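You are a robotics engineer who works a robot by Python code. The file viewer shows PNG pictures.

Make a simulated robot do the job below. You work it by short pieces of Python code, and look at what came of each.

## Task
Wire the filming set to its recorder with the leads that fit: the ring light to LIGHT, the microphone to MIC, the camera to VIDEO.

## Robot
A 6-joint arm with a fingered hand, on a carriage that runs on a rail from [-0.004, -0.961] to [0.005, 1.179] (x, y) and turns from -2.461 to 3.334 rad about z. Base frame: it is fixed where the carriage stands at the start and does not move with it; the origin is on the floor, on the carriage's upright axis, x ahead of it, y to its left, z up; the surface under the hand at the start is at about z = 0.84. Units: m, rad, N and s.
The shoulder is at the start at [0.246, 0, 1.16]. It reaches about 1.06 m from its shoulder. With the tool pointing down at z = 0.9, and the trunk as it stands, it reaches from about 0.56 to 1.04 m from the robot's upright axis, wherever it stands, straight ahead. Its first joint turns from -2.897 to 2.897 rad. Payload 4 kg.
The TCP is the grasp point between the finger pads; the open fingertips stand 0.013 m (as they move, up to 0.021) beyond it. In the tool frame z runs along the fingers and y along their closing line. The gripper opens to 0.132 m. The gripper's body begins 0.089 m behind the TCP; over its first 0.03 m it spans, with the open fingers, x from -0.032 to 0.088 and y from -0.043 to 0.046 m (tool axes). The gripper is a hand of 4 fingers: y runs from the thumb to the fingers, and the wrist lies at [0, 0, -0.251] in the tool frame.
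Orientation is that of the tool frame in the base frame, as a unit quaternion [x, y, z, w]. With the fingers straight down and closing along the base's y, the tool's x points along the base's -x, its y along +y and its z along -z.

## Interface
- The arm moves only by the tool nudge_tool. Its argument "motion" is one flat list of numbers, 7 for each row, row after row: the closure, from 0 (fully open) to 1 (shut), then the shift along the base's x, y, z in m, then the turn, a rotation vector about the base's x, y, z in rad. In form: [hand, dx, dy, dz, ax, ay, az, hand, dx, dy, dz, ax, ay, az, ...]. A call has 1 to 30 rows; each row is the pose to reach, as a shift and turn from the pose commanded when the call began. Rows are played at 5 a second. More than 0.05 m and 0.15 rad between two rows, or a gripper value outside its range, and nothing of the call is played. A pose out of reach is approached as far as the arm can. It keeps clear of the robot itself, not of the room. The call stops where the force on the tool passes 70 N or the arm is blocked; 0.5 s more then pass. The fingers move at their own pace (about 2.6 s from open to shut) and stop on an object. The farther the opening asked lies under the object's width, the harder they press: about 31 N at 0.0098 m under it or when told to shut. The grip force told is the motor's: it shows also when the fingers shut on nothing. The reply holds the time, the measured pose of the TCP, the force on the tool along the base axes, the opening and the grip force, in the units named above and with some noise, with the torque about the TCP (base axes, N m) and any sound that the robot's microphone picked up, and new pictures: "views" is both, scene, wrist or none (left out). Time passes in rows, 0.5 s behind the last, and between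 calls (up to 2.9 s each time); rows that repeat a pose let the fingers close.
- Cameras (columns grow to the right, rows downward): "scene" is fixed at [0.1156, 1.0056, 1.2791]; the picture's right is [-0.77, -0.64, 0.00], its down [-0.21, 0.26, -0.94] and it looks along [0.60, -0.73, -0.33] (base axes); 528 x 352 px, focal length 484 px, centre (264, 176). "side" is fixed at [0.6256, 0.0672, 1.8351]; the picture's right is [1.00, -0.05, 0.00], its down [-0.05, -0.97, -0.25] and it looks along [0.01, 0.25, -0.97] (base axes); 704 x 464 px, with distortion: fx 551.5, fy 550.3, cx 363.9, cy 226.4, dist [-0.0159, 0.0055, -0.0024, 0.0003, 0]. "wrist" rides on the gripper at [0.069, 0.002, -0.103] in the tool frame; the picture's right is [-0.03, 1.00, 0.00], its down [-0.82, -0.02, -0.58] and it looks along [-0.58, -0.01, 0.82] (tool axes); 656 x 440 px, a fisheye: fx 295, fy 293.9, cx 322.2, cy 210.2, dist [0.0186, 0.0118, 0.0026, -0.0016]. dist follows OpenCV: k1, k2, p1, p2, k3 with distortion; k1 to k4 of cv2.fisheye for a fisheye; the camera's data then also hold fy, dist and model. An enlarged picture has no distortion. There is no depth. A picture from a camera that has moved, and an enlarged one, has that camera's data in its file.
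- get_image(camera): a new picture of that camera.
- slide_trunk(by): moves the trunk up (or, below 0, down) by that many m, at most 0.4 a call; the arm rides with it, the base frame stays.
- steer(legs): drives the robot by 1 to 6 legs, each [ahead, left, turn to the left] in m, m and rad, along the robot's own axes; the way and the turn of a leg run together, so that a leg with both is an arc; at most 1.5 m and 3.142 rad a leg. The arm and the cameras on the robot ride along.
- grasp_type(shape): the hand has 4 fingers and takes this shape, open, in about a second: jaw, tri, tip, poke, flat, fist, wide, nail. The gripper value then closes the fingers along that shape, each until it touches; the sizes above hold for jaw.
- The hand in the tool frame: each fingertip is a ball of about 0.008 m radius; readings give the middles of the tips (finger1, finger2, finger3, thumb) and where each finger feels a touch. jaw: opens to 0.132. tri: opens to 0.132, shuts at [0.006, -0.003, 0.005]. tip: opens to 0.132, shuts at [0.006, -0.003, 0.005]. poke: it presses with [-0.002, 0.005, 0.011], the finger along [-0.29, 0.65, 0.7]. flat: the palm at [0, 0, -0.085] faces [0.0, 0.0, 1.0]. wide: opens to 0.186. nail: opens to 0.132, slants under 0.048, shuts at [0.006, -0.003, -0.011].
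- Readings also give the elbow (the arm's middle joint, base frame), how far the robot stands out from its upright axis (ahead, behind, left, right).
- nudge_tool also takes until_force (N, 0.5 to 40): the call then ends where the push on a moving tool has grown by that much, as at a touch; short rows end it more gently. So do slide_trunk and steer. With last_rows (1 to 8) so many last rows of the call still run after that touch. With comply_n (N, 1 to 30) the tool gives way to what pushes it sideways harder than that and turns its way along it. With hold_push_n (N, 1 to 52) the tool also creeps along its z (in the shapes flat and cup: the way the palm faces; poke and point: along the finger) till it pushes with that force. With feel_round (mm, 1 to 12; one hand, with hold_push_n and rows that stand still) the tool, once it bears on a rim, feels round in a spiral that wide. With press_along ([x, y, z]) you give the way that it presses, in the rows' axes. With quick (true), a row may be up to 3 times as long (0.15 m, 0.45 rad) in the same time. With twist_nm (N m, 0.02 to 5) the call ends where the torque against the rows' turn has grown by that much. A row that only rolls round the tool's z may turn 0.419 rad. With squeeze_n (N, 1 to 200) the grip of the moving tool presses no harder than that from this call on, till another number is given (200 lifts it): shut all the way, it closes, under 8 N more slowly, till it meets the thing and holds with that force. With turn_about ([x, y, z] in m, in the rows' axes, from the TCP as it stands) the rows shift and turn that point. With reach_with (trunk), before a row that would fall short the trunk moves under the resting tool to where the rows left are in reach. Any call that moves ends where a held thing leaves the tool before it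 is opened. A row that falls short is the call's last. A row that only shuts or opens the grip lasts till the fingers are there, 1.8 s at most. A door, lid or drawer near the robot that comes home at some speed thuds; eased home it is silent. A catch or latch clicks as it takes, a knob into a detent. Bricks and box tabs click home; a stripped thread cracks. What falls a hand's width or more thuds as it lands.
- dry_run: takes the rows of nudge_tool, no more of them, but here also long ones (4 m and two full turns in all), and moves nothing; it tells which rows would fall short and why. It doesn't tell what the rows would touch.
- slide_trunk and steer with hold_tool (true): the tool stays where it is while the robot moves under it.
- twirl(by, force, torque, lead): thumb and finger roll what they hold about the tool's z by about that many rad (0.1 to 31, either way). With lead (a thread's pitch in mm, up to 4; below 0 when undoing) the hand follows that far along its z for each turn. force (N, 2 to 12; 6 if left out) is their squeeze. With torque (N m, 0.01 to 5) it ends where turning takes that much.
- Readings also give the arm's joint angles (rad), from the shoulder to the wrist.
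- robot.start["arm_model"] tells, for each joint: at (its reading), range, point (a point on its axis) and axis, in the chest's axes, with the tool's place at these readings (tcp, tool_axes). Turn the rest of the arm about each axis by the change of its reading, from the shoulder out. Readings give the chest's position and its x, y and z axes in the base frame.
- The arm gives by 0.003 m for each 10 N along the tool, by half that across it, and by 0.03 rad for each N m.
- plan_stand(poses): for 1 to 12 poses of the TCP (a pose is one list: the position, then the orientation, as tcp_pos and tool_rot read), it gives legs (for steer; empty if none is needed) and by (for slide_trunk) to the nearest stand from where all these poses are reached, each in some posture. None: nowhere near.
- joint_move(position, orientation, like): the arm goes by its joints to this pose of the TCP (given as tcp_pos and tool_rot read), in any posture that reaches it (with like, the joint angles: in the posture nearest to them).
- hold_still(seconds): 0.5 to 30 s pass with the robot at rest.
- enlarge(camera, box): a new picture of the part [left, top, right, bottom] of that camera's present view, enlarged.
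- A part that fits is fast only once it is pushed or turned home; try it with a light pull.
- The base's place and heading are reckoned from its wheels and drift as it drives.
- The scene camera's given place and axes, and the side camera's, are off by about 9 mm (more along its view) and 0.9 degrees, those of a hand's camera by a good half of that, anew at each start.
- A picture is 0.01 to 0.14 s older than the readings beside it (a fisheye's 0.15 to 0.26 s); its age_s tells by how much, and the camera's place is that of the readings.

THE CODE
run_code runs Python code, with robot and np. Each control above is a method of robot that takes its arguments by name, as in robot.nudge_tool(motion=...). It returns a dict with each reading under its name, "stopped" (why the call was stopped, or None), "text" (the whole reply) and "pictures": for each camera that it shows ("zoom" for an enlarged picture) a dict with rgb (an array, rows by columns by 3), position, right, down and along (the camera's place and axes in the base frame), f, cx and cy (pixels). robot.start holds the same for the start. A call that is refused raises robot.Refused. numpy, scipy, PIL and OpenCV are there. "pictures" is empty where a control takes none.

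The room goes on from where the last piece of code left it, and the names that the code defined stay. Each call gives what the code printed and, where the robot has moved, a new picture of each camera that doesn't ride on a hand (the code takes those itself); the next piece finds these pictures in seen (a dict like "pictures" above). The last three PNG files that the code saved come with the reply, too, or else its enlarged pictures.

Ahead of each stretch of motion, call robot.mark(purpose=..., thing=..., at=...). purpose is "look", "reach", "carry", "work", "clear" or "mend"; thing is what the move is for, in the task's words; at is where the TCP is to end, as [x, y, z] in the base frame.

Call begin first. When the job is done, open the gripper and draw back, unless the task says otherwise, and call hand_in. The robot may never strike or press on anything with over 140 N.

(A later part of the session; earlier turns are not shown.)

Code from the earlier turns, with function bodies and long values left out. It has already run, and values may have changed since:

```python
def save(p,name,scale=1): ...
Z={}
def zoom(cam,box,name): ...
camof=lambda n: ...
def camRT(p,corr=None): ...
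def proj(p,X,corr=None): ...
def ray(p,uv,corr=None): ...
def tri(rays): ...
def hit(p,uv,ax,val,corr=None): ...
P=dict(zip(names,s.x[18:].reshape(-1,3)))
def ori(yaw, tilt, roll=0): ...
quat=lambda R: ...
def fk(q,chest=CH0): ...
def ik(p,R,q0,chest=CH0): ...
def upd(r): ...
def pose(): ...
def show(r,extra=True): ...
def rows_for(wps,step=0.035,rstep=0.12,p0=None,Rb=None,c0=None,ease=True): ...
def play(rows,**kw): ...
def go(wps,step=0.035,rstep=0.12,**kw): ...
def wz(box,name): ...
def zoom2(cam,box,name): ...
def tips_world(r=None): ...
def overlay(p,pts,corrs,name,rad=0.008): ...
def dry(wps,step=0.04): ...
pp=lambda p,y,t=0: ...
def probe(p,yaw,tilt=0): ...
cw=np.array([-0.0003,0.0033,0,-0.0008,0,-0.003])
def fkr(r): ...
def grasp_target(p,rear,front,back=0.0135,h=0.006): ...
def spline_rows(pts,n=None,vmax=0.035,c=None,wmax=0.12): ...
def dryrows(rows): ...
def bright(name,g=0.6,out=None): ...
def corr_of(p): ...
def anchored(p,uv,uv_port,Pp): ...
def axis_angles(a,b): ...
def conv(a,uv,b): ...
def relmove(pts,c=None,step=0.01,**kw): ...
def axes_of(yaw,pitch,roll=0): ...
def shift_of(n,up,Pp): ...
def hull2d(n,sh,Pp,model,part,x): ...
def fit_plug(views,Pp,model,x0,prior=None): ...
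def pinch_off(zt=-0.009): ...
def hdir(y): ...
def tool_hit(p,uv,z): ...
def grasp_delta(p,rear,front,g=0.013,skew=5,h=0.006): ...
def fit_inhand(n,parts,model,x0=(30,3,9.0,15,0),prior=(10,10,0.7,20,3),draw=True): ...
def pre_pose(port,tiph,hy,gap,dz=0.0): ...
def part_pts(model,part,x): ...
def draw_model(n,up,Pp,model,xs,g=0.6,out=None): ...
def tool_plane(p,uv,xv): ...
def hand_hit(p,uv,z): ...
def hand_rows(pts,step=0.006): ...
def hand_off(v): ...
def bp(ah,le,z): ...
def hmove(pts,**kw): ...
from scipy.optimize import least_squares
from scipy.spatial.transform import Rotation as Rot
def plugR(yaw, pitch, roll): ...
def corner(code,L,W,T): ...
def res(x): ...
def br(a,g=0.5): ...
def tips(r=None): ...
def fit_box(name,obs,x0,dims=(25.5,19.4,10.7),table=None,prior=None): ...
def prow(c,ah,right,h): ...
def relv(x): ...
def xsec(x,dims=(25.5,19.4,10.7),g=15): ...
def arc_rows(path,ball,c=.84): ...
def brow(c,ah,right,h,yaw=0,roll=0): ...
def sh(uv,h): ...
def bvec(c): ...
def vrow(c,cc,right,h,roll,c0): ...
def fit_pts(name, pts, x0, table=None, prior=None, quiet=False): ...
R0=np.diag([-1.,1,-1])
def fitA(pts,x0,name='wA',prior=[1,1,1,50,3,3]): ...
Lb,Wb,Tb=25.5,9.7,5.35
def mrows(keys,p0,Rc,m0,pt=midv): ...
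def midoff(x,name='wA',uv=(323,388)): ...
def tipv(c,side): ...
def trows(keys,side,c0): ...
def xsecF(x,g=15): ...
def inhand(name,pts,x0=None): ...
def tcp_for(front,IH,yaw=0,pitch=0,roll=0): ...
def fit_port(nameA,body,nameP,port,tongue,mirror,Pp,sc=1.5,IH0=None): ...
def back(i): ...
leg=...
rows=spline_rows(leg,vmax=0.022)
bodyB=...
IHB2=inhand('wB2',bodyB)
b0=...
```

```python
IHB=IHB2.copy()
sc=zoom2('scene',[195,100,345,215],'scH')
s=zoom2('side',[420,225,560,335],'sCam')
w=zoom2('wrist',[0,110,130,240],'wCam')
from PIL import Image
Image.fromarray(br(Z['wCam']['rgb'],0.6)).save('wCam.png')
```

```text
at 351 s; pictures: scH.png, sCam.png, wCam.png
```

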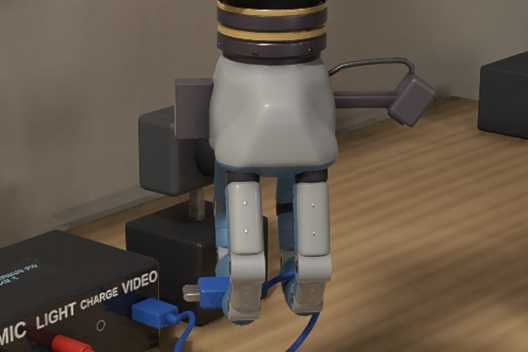

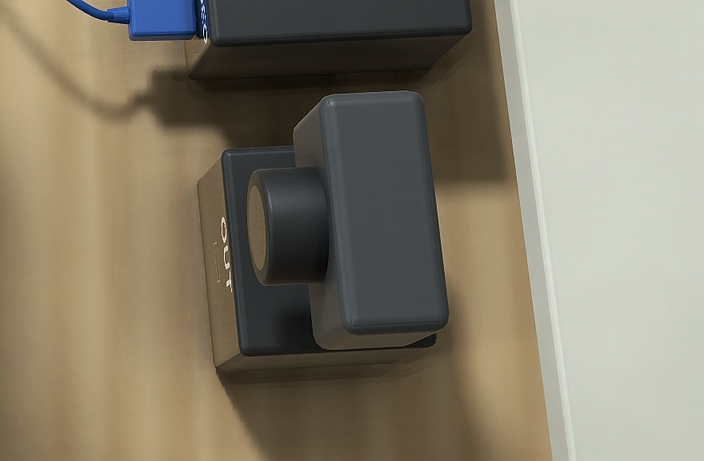

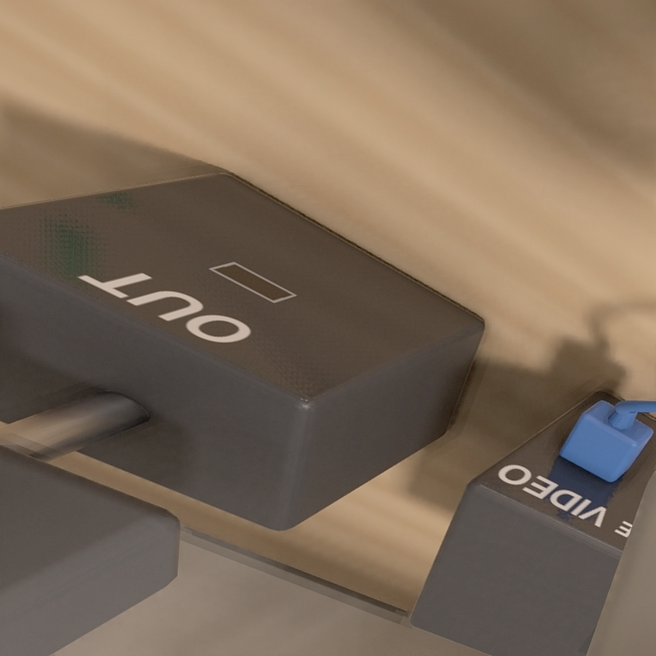

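```python
Pc=np.array([0.7898,0.197,0.8792])
print('wCam',np.round(proj(Z['wCam'],Pc,cw),1),'seen (253,283)')
print('plug A tail',np.round(proj(Z['wCam'],P['VIDEO']+[-0.0255,0,0],cw),1),'seen ~(618,420)')
tp,Rt=tcp_for([0.7898-0.021,0.198,0.8781],IHB,pitch=IHB[4]+5)
e=Rot.from_matrix(Rt@R0.T).as_euler('ZXY',degrees=True); print(np.round(tp,4),np.round(e,2))
leg=[(0.612,0.31,0.952,22,0,0,1),(0.65,0.235,0.925,5,2,0,1),(0.695,0.202,0.882,e[0],4.5,e[1],1),(tp[0]-0.012,tp[1],tp[2]+0.0005,e[0],-e[2],e[1],1),(*tp,e[0],-e[2],e[1],1)]
rows=spline_rows(leg,vmax=0.018)
print(len(rows)); dryrows(rows)
p0,_=pose()
for r_ in rows: print(np.round(p0+r_[1:4],4))
```

```text
wCam [231.1 283.5] seen (253,283)
plug A tail [601.8 426.5] seen ~(618,420)
[0.7336 0.1965 0.8639] [-0.28 -0.29 -5.  ]
20
every row is in reach
[0.5956 0.3936 0.9606]
[0.5969 0.3804 0.9602]
[0.5993 0.3643 0.9591]
[0.6023 0.3485 0.9574]
[0.6059 0.3331 0.9555]
[0.6098 0.318  0.9533]
[0.614  0.3033 0.9508]
[0.6194 0.2883 0.9474]
[0.626  0.2734 0.9429]
[0.6334 0.2592 0.9377]
[0.6413 0.2464 0.9317]
[0.6496 0.2355 0.9253]
[0.6584 0.226  0.9174]
[0.6681 0.2173 0.9075]
[0.6787 0.2097 0.8967]
[0.6899 0.2039 0.8862]
[0.7018 0.1998 0.8761]
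[0.7151 0.1969 0.8662]
[0.727  0.1965 0.8641]
[0.7336 0.1965 0.8639]
at 351 s; pictures: scene, side
```

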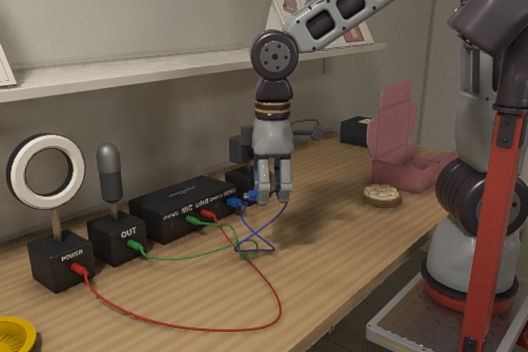

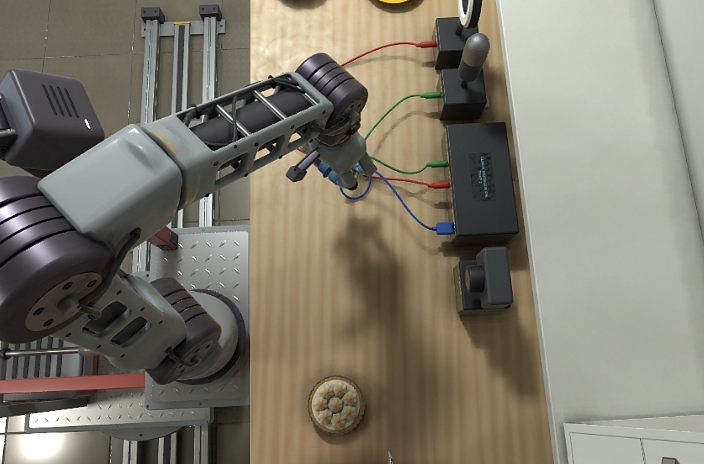

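```python
robot.mark(purpose='carry',thing='blue lead, free plug to the camera OUT port',at=[float(v) for v in np.round(tp,4)])
r=play(rows,squeeze_n=12,views='wrist')
save(r['pictures']['wrist'],'w.png')
p=wz([262,190,382,310],'wA')
p=wz([295,255,355,315],'wP')
Image.fromarray(br(p['rgb'],0.5)).resize((984,984),Image.BICUBIC).save('wP.png')
```

```text
{'time_s': 355.6, 'stopped': None, 'tcp_pos': [0.733, 0.1969, 0.8644], 'force': [-0.4, 0.0, -0.6], 'ft_torque': [0.01, 0.0, -0.01], 'opening': 0.0053, 'grasp_force': 12.5, 'fingertips': [[0.0179, 0.005, -0.012], [-0.0183, 0.0161, -0.0124], [-0.0184, -0.0157, -0.012], [0.0182, -0.0066, -0.0111]], 'joint angles': [-0.14, 0.195, 0.0, 2.224, -0.028, 0.644, -1.41]}
  > touch: [-, [-0.019, 0.011, -0.0107], [-0.0188, -0.0101, -0.0105], -]
  > joints allow a turn about the tool's z of: [4.363, -1.571]
  yaw -0.13 roll -0.34 tilt 4.59
at 356 s; pictures: scene, side, w.png, wA.png, wP.png
```

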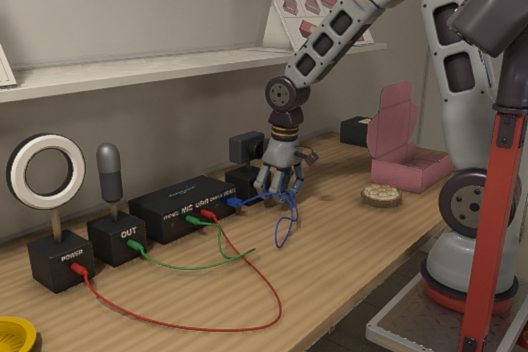

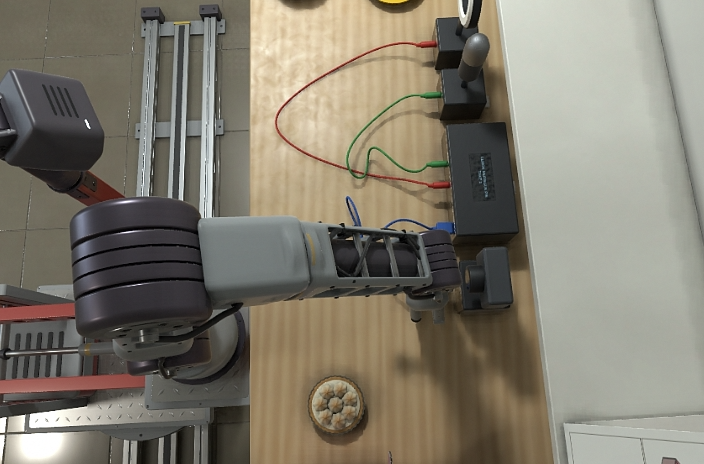

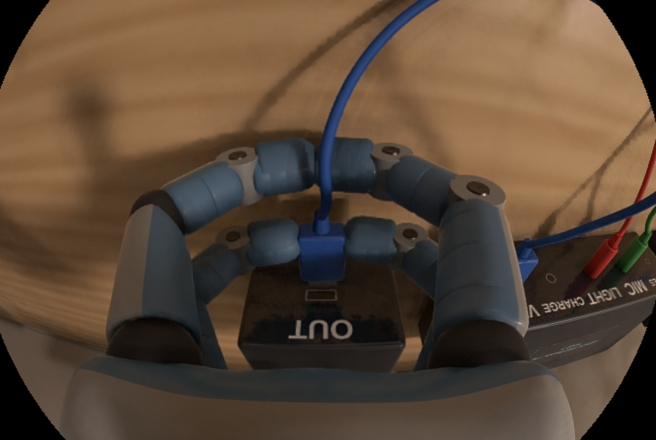

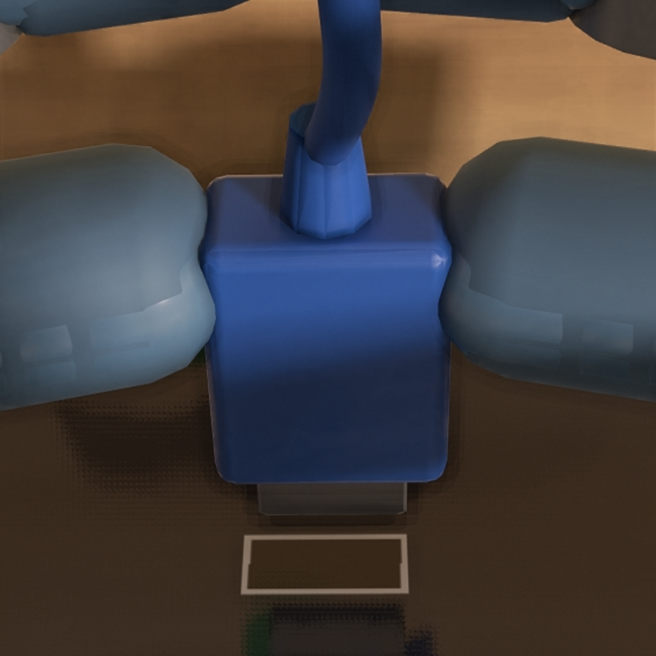

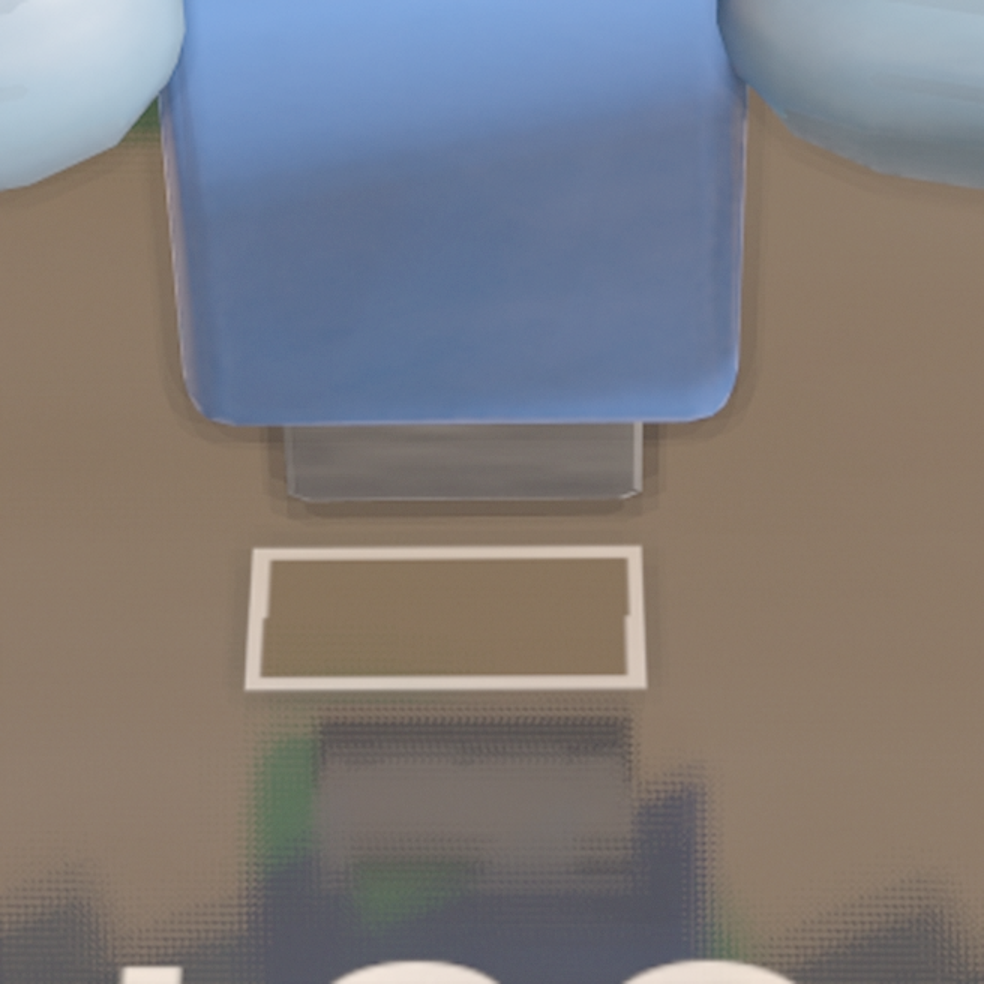

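```python
body=[((0,Wb,Tb),(448,481)),((0,-Wb,Tb),(218,483)),((-Lb,Wb,Tb),(450,250)),((-Lb,-Wb,Tb),(201,251)),((-Lb,Wb,-Tb),(444,172)),((-Lb,-Wb,-Tb),(207,176))]
port=[((1,-1),(642,545)),((-1,-1),(252,547)),((1,1),(648,688)),((-1,1),(244,690))]
tongue=[(1,(643,496)),(-1,(289,499))]
mirror=[(1,(632,719)),(-1,(318,721))]
x,tip,e=fit_port('wA',body,'wP',port,tongue,mirror,Pc,IH0=IHB)
sc=zoom2('scene',[215,120,335,220],'scH')
s=zoom2('side',[420,235,530,325],'sCam')
```

```text
in hand [36.4 -0.4 10.2 -0.3  1.9  0.2] port shift [-3.5 -1.6 -0.7] sizes [15.9  6.6 13.5  8.6] port yaw/roll [-0.3  0.2]
tip - port mm [-9.23  1.03 -0.01] plug yaw -0.0 pitch 6.5 roll -0.3
res [-1.9  0.8  0.4  1.   0.8  0.3 -0.9  1.3 -0.3 -1.5  1.  -1.9  0.2 -0.4  0.  -0.1 -0.1  0.1 -0.1  0.3 -0.2 -0.1  0.6  0.2  0.9 -0.1 -1.   0.3 -2.
  0.6 -0.7 -1.9 -0.7 -0.4  0.2 -1.2 -0.5 -0.2]
at 356 s; pictures: scH.png, sCam.png
```

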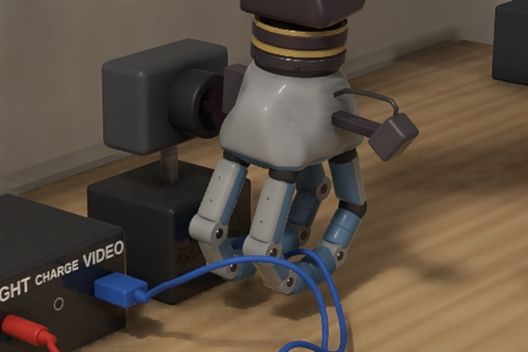

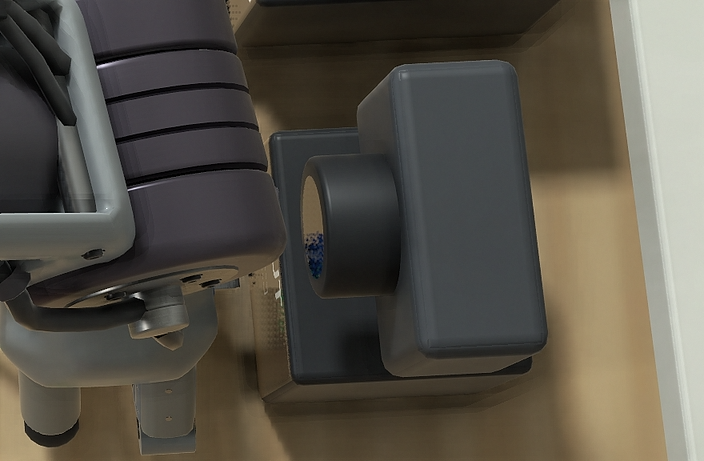

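```python
p0,_=pose()
robot.mark(purpose='work',thing='blue plug into the camera OUT port',at=[float(v) for v in np.round(p0+[0.017,-0.001,0.002],4)])
rows=[[1,0.0065*s_,-0.001*min(1,1.5*s_),0.0001*s_,0,0,0] for s_ in (0.3,0.65,0.9,1)]
r=play(rows,squeeze_n=12,until_force=3.5)
p=wz([295,255,355,315],'wP')
Image.fromarray(br(p['rgb'],0.5)).resize((984,984),Image.BICUBIC).save('wP.png')
```

```text
{'time_s': 356.6, 'stopped': None, 'tcp_pos': [0.7397, 0.1952, 0.8637], 'force': [0.1, 0.9, -0.1], 'ft_torque': [0.0, 0.02, -0.02], 'opening': 0.0053, 'grasp_force': 12.1, 'fingertips': [[0.0179, 0.005, -0.012], [-0.0183, 0.0161, -0.0124], [-0.0184, -0.0157, -0.012], [0.0182, -0.0066, -0.0111]], 'joint angles': [-0.136, 0.208, 0.0, 2.204, -0.026, 0.649, -1.415]}
  > touch: [-, [-0.0178, 0.0112, -0.0111], [-0.0193, -0.0099, -0.0107], -]
  > joints allow a turn about the tool's z of: [4.363, -1.571]
  yaw -0.01 roll -0.23 tilt 4.70
at 357 s; pictures: scene, side, wP.png
```

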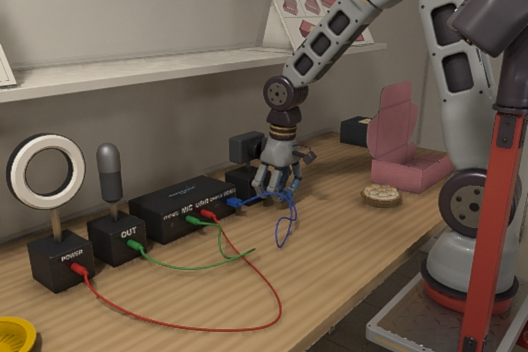

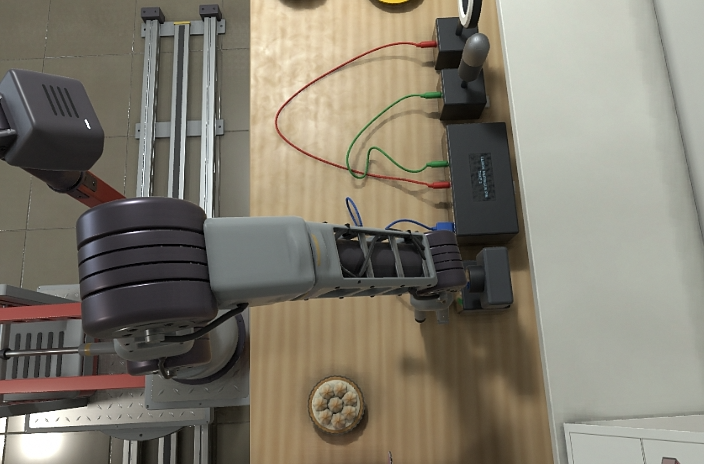

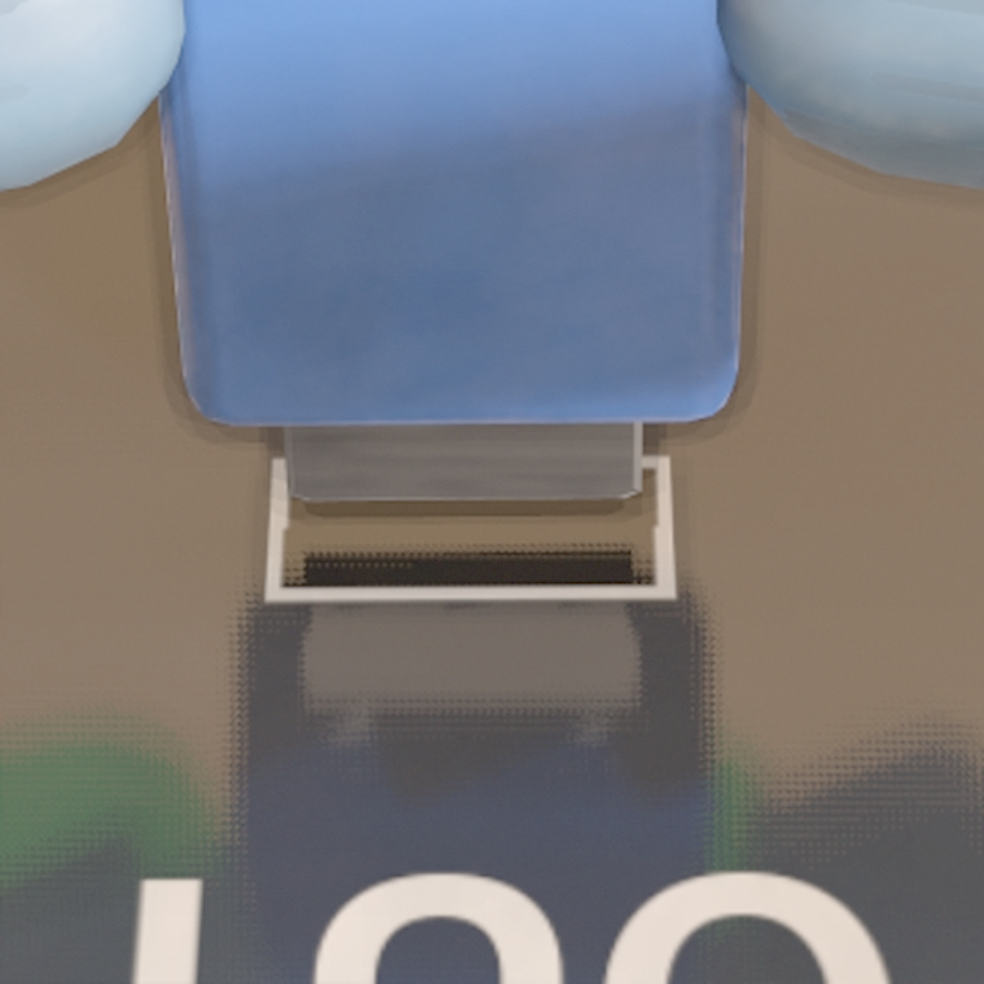

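```python
rows=[[1,d/1000,0.00015,0.0002,0,0,0] for d in (1.5,2.8,3.8,4.6,5.3,6.0)]
r=play(rows,squeeze_n=12,until_force=3.5)
p=wz([295,255,355,315],'wP')
Image.fromarray(br(p['rgb'],0.5)).resize((984,984),Image.BICUBIC).save('wP.png')
sc=zoom2('scene',[215,120,335,220],'scH')
```

```text
{'time_s': 358.4, 'stopped': "stopped in row 6: the force on the tool changed by as much as was asked; the commanded pose now lies on the row's line, as far along as the tool got", 'tcp_pos': [0.7444, 0.1963, 0.8643], 'force': [-1.1, -0.9, -0.2], 'ft_torque': [0.03, 0.01, 0.01], 'opening': 0.0053, 'grasp_force': 11.6, 'fingertips': [[0.0179, 0.005, -0.012], [-0.0183, 0.0161, -0.0124], [-0.0184, -0.0157, -0.012], [0.0182, -0.0066, -0.0111]], 'joint angles': [-0.134, 0.215, 0.0, 2.194, -0.026, 0.651, -1.417]}
  > touch: [-, [-0.0188, 0.0111, -0.0109], [-0.0194, -0.0102, -0.0104], -]
  > joints allow a turn about the tool's z of: [4.363, -1.571]
  > stopped in row 6: the force on the tool changed by as much as was asked; the commanded pose now lies on the row's line, as far along as the tool got
  yaw -0.01 roll -0.23 tilt 4.70
at 358 s; pictures: scene, side, wP.png, scH.png
```

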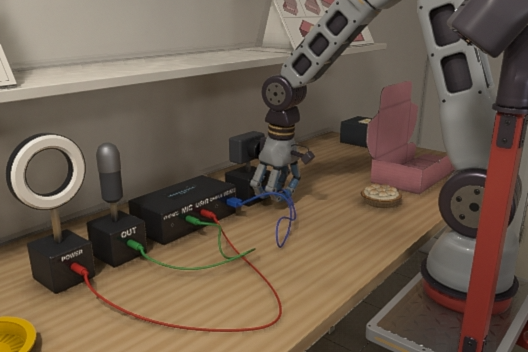

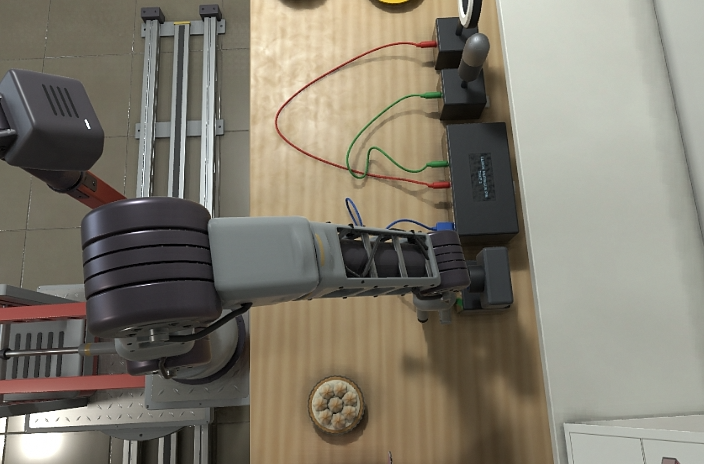

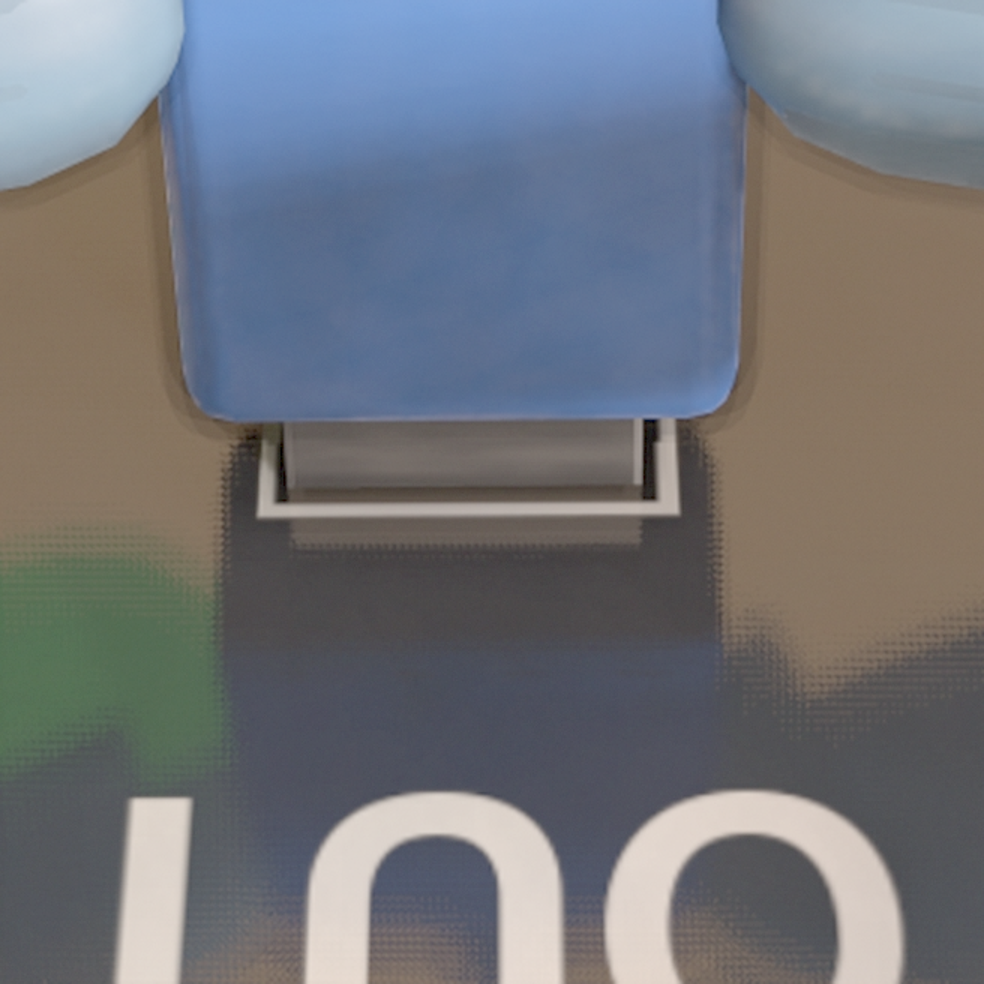

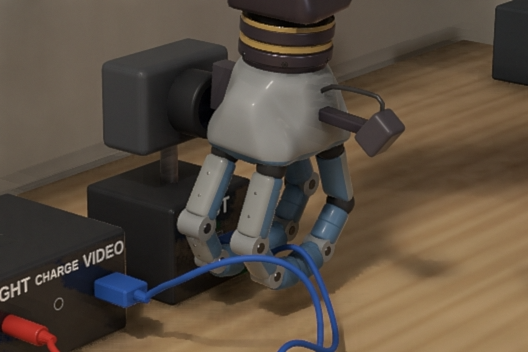

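```python
rows=[[1,0.0012*s_,0,0.0026*s_,0,-np.radians(5.0)*s_,0] for s_ in (0.12,0.3,0.5,0.7,0.88,1,1)]
r=play(rows,squeeze_n=9,turn_about=pinch_off(-0.0105))
p=wz([262,190,382,310],'wA')
p=wz([295,255,355,315],'wP')
Image.fromarray(br(p['rgb'],0.5)).resize((984,984),Image.BICUBIC).save('wP.png')
sc=zoom2('scene',[215,120,335,220],'scH')
```

```text
{'time_s': 360.1, 'stopped': None, 'tcp_pos': [0.7457, 0.1953, 0.8643], 'force': [-2.5, 0.2, -0.6], 'ft_torque': [0.02, 0.0, 0.01], 'opening': 0.0047, 'grasp_force': 9.6, 'fingertips': [[0.0187, 0.0042, -0.0104], [-0.0185, 0.0161, -0.0115], [-0.017, -0.0165, -0.0114], [0.0182, -0.0066, -0.0111]], 'joint angles': [-0.136, 0.182, 0.0, 2.25, -0.042, 0.543, -1.4]}
  > touch: [-, [-0.0181, 0.011, -0.0119], [-0.0187, -0.0091, -0.0115], -]
  > joints allow a turn about the tool's z of: [4.363, -1.571]
  yaw -0.11 roll 0.01 tilt 9.64
at 360 s; pictures: scene, side, wA.png, wP.png, scH.png
```

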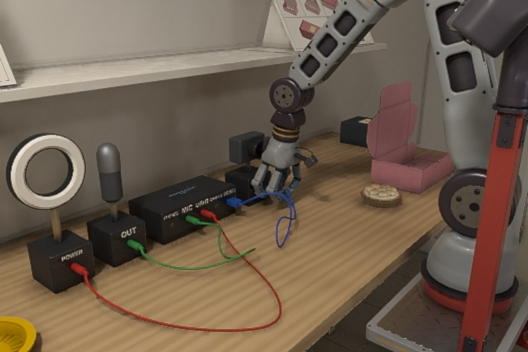

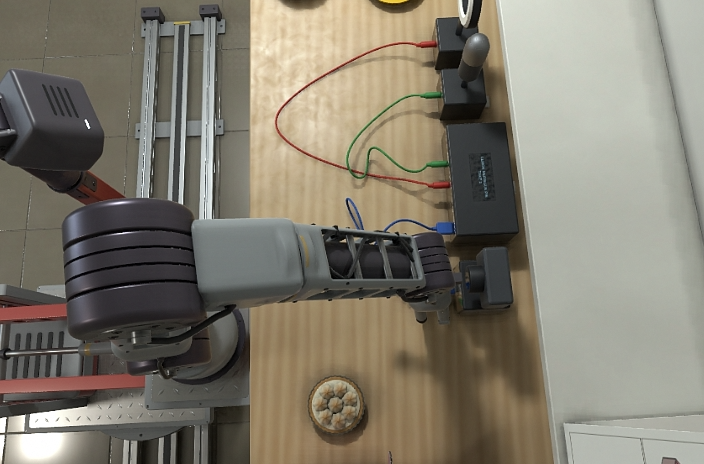

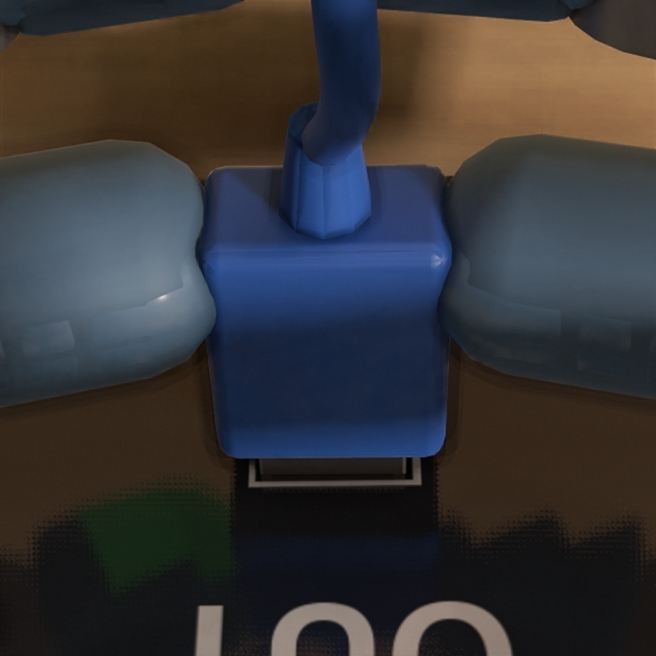

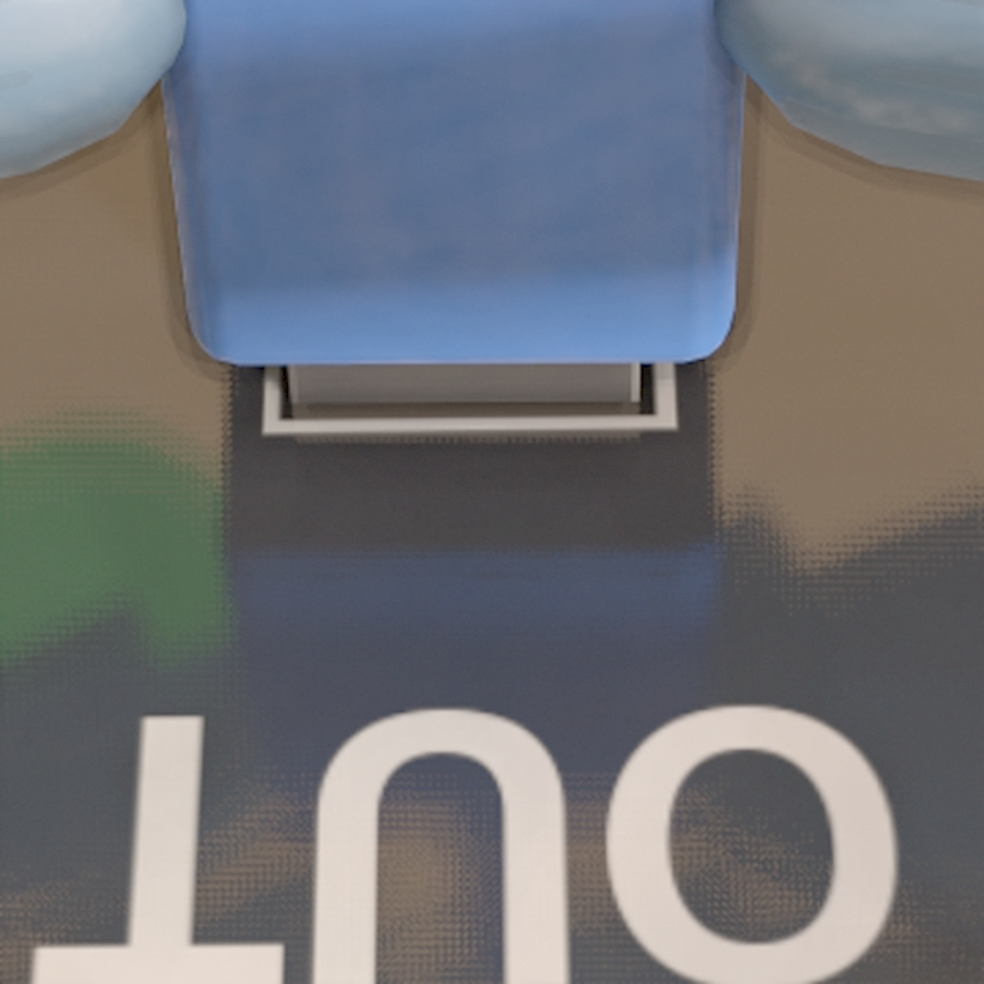

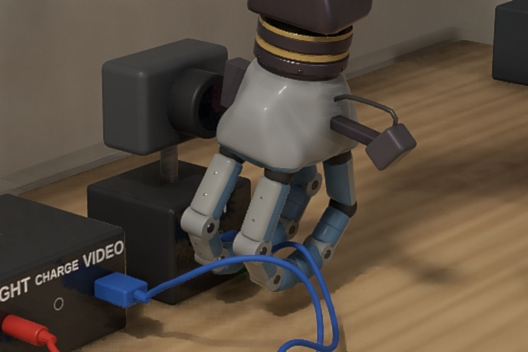

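```python
body=[((0,Wb,Tb),(446,456)),((0,-Wb,Tb),(219,458)),((-Lb,Wb,Tb),(451,249)),((-Lb,-Wb,Tb),(199,250)),((-Lb,Wb,-Tb),(445,165)),((-Lb,-Wb,-Tb),(205,168))]
ptcp,Rt=Z['wA']['tcp']; Hm=Rt@R0
def res(x):
    R=Hm@plugR(*x[3:6]); o=ptcp+Hm@x[:3]/1000; out=[]
    for m,uv in body: out+=list((np.array(proj(Z['wA'],o+R@np.array(m)/1000,cw))-uv)/2)
    return np.array(out+[x[4]/100])
s=least_squares(res,IHB); print(np.round(s.x,1),np.round(s.fun,1))
print('world pitch',s.x[4]+9.64)
bodyP=body; body=bodyB; _=Z['wA']; Z['wA']=Z['wB2']; ptcp,Rt=Z['wA']['tcp']; Hm=Rt@R0
s2=least_squares(res,IHB); print('before',np.round(s2.x,1)); Z['wA']=_
```

```text
[36.  -0.   7.7  0.  -3.9  0.4] [-2.   1.1  1.5  1.2 -0.7  0.8  0.4  1.9 -1.3 -2.6  2.  -2.5 -0. ]
world pitch 5.696875836333755
before [36.4  1.6 11.   0.2  2.3  0.3]
at 360 s; pictures: none, as the robot has not moved
```

```python
rows=[[1,0,0,0.0005,0,0,0],[1,0.0005,0,0.0009,0,0,0]]+[[1,d/1000,0,0.001,0,0,0] for d in (1.5,2.7,3.9,5.1,6.3,7.4,8.4)]
r=play(rows,squeeze_n=20,until_force=14)
p=wz([262,190,382,310],'wA')
p=wz([295,255,355,315],'wP')
Image.fromarray(br(p['rgb'],0.5)).resize((984,984),Image.BICUBIC).save('wP.png')
sc=zoom2('scene',[215,120,335,220],'scH')
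```

```text
{'time_s': 362.2, 'stopped': None, 'tcp_pos': [0.7525, 0.1961, 0.8659], 'force': [-8.8, 0.5, 0.5], 'ft_torque': [0.0, -0.12, 0.03], 'opening': 0.0042, 'grasp_force': 19.9, 'fingertips': [[0.0179, 0.004, -0.0123], [-0.0182, 0.0159, -0.0124], [-0.0181, -0.0154, -0.0124], [0.0186, -0.0062, -0.0131]], 'joint angles': [-0.134, 0.192, 0.0, 2.232, -0.042, 0.55, -1.403]}
  > touch: [-, [-0.0188, 0.0116, -0.0105], [-0.0183, -0.0095, -0.0103], -]
  > joints allow a turn about the tool's z of: [4.363, -1.571]
  > heard: snap
  yaw -0.11 roll 0.01 tilt 9.64
at 362 s; pictures: scene, side, wA.png, wP.png, scH.png
```

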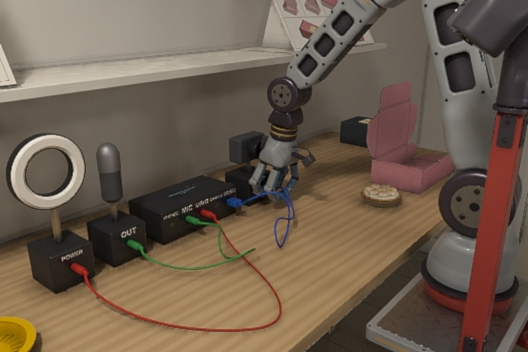

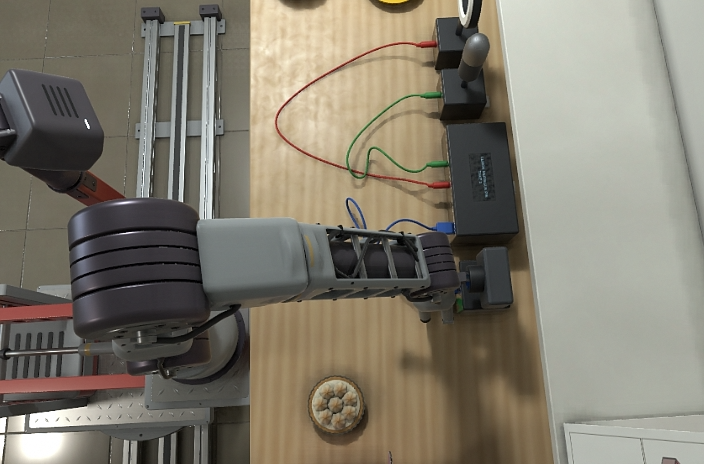

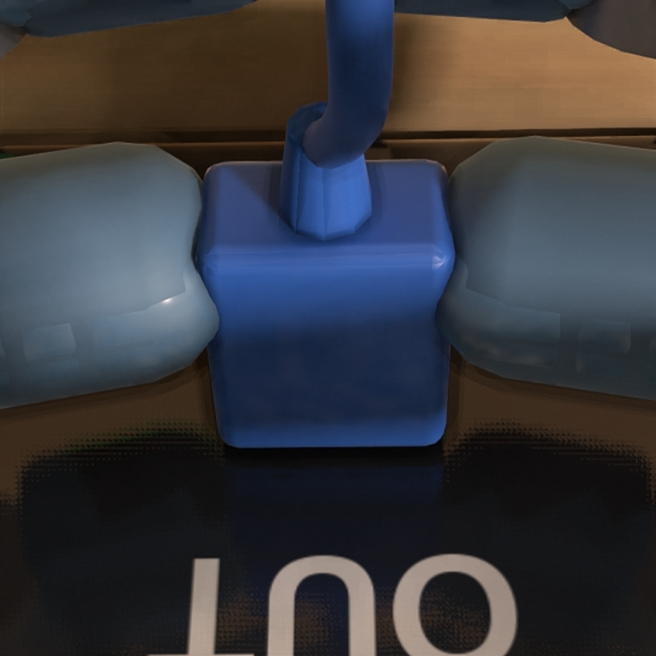

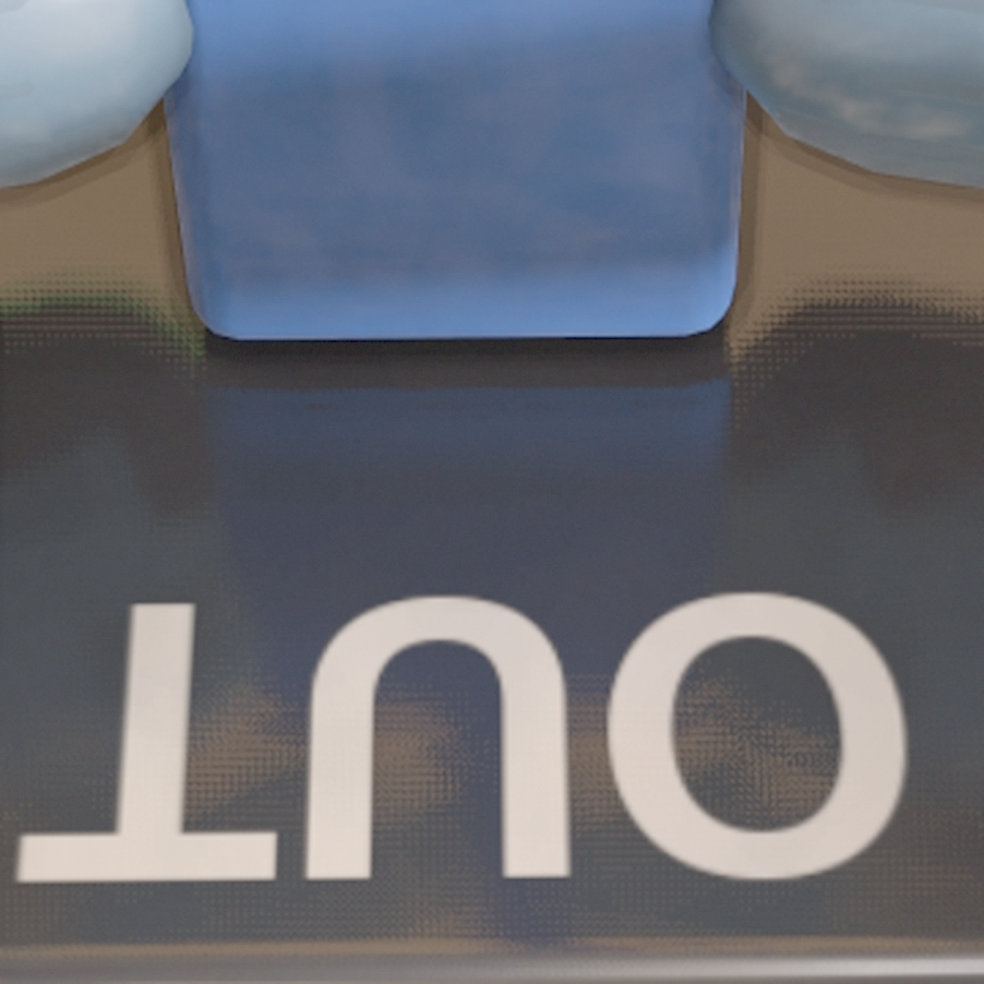

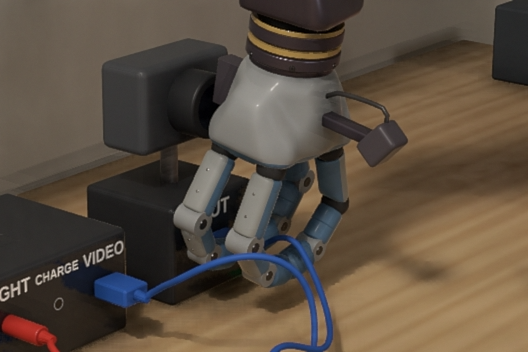

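```python
rows=[[1,d/1000,0,0.0002,0,0,0] for d in (0.7,1.4,2.0,2.6,3.1)]
r=play(rows,squeeze_n=20,until_force=6)
p=wz([295,255,355,315],'wP')
Image.fromarray(br(p['rgb'],0.5)).resize((984,984),Image.BICUBIC).save('wP.png')
sc=zoom2('scene',[215,120,335,220],'scH')
```

```text
{'time_s': 364.0, 'stopped': "stopped in row 5: the force on the tool changed by as much as was asked; the commanded pose now lies on the row's line, as far along as the tool got", 'tcp_pos': [0.7538, 0.1964, 0.8658], 'force': [-3.5, -1.4, 1.3], 'ft_torque': [0.03, -0.08, -0.01], 'opening': 0.0044, 'grasp_force': 19.8, 'fingertips': [[0.0179, 0.004, -0.0123], [-0.0182, 0.0159, -0.0124], [-0.0181, -0.0159, -0.0112], [0.0186, -0.0062, -0.0131]], 'joint angles': [-0.134, 0.194, 0.0, 2.231, -0.042, 0.55, -1.401]}
  > touch: [-, [-0.0198, 0.011, -0.0085], [-0.019, -0.0099, -0.0092], -]
  > joints allow a turn about the tool's z of: [4.363, -1.571]
  > stopped in row 5: the force on the tool changed by as much as was asked; the commanded pose now lies on the row's line, as far along as the tool got
  yaw -0.11 roll 0.01 tilt 9.76
at 364 s; pictures: scene, side, wP.png, scH.png
```

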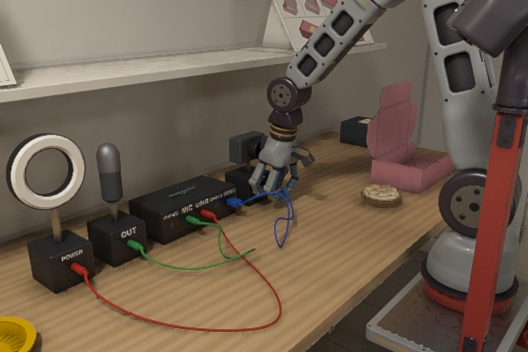

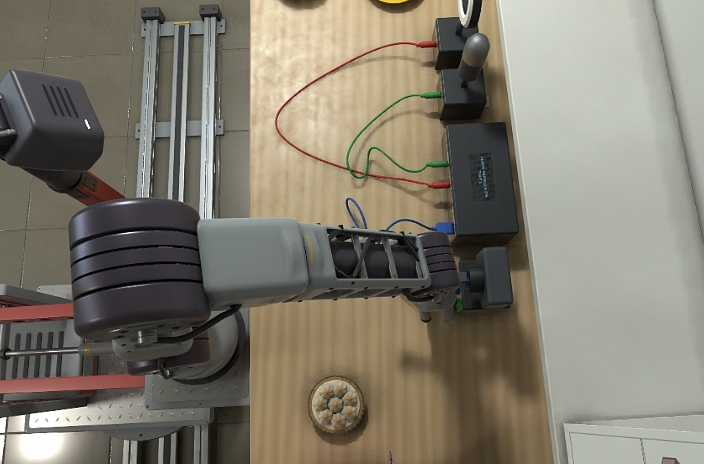

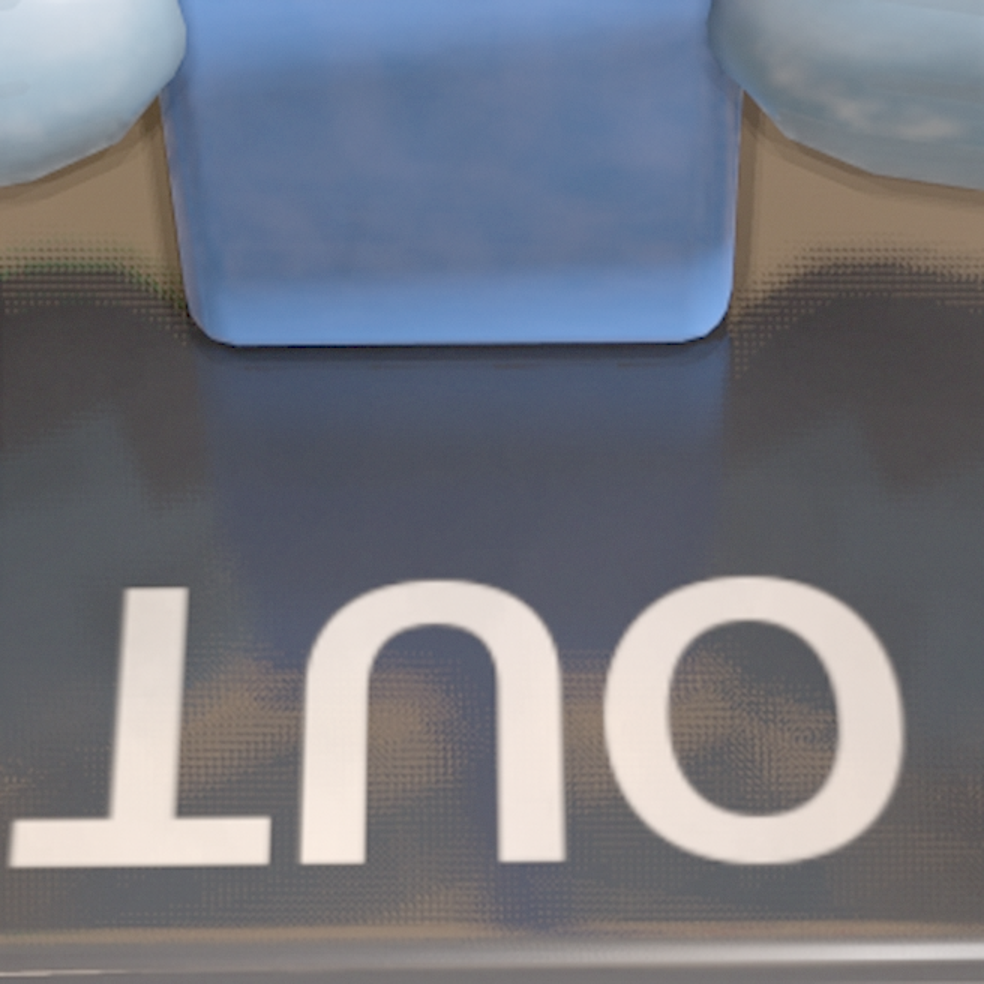

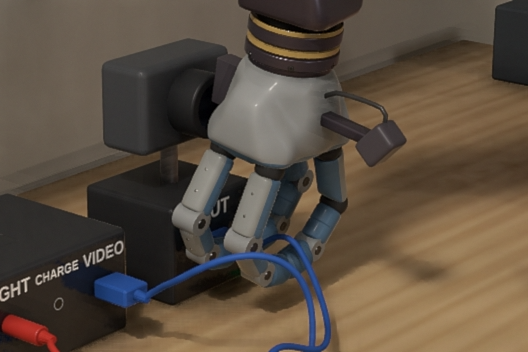

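```python
robot.mark(purpose='work',thing='light pull on the blue plug in the camera OUT port',at=[0.752,0.196,0.8658])
rows=[[1,-d/1000,0,0,0,0,0] for d in (0.9,1.8,2.5,2.5,2.5)]
r=play(rows,squeeze_n=20)
p=wz([295,255,355,315],'wP')
Image.fromarray(br(p['rgb'],0.5)).resize((984,984),Image.BICUBIC).save('wP.png')
w=robot.get_image(camera='wrist'); save(w['pictures']['wrist'],'w.png')
sc=zoom2('scene',[215,140,335,260],'scH')
```

```text
{'time_s': 365.4, 'stopped': None, 'tcp_pos': [0.7533, 0.1967, 0.8661], 'force': [3.4, -1.4, -0.6], 'ft_torque': [0.02, 0.08, -0.06], 'opening': 0.0043, 'grasp_force': 19.7, 'fingertips': [[0.0179, 0.004, -0.0123], [-0.0182, 0.0159, -0.0124], [-0.0181, -0.0159, -0.0112], [0.0186, -0.0062, -0.0131]], 'joint angles': [-0.14, 0.19, 0.0, 2.236, -0.054, 0.545, -1.386]}
  > mean force: [2.43, -2.07, -0.62]
  > touch: [-, [-0.0192, 0.0103, -0.0091], [-0.0184, -0.0112, -0.0091], -]
  > joints allow a turn about the tool's z of: [4.363, -1.571]
  yaw -0.35 roll -0.08 tilt 9.98
at 365 s; pictures: scene, side, wP.png, w.png, scH.png
```

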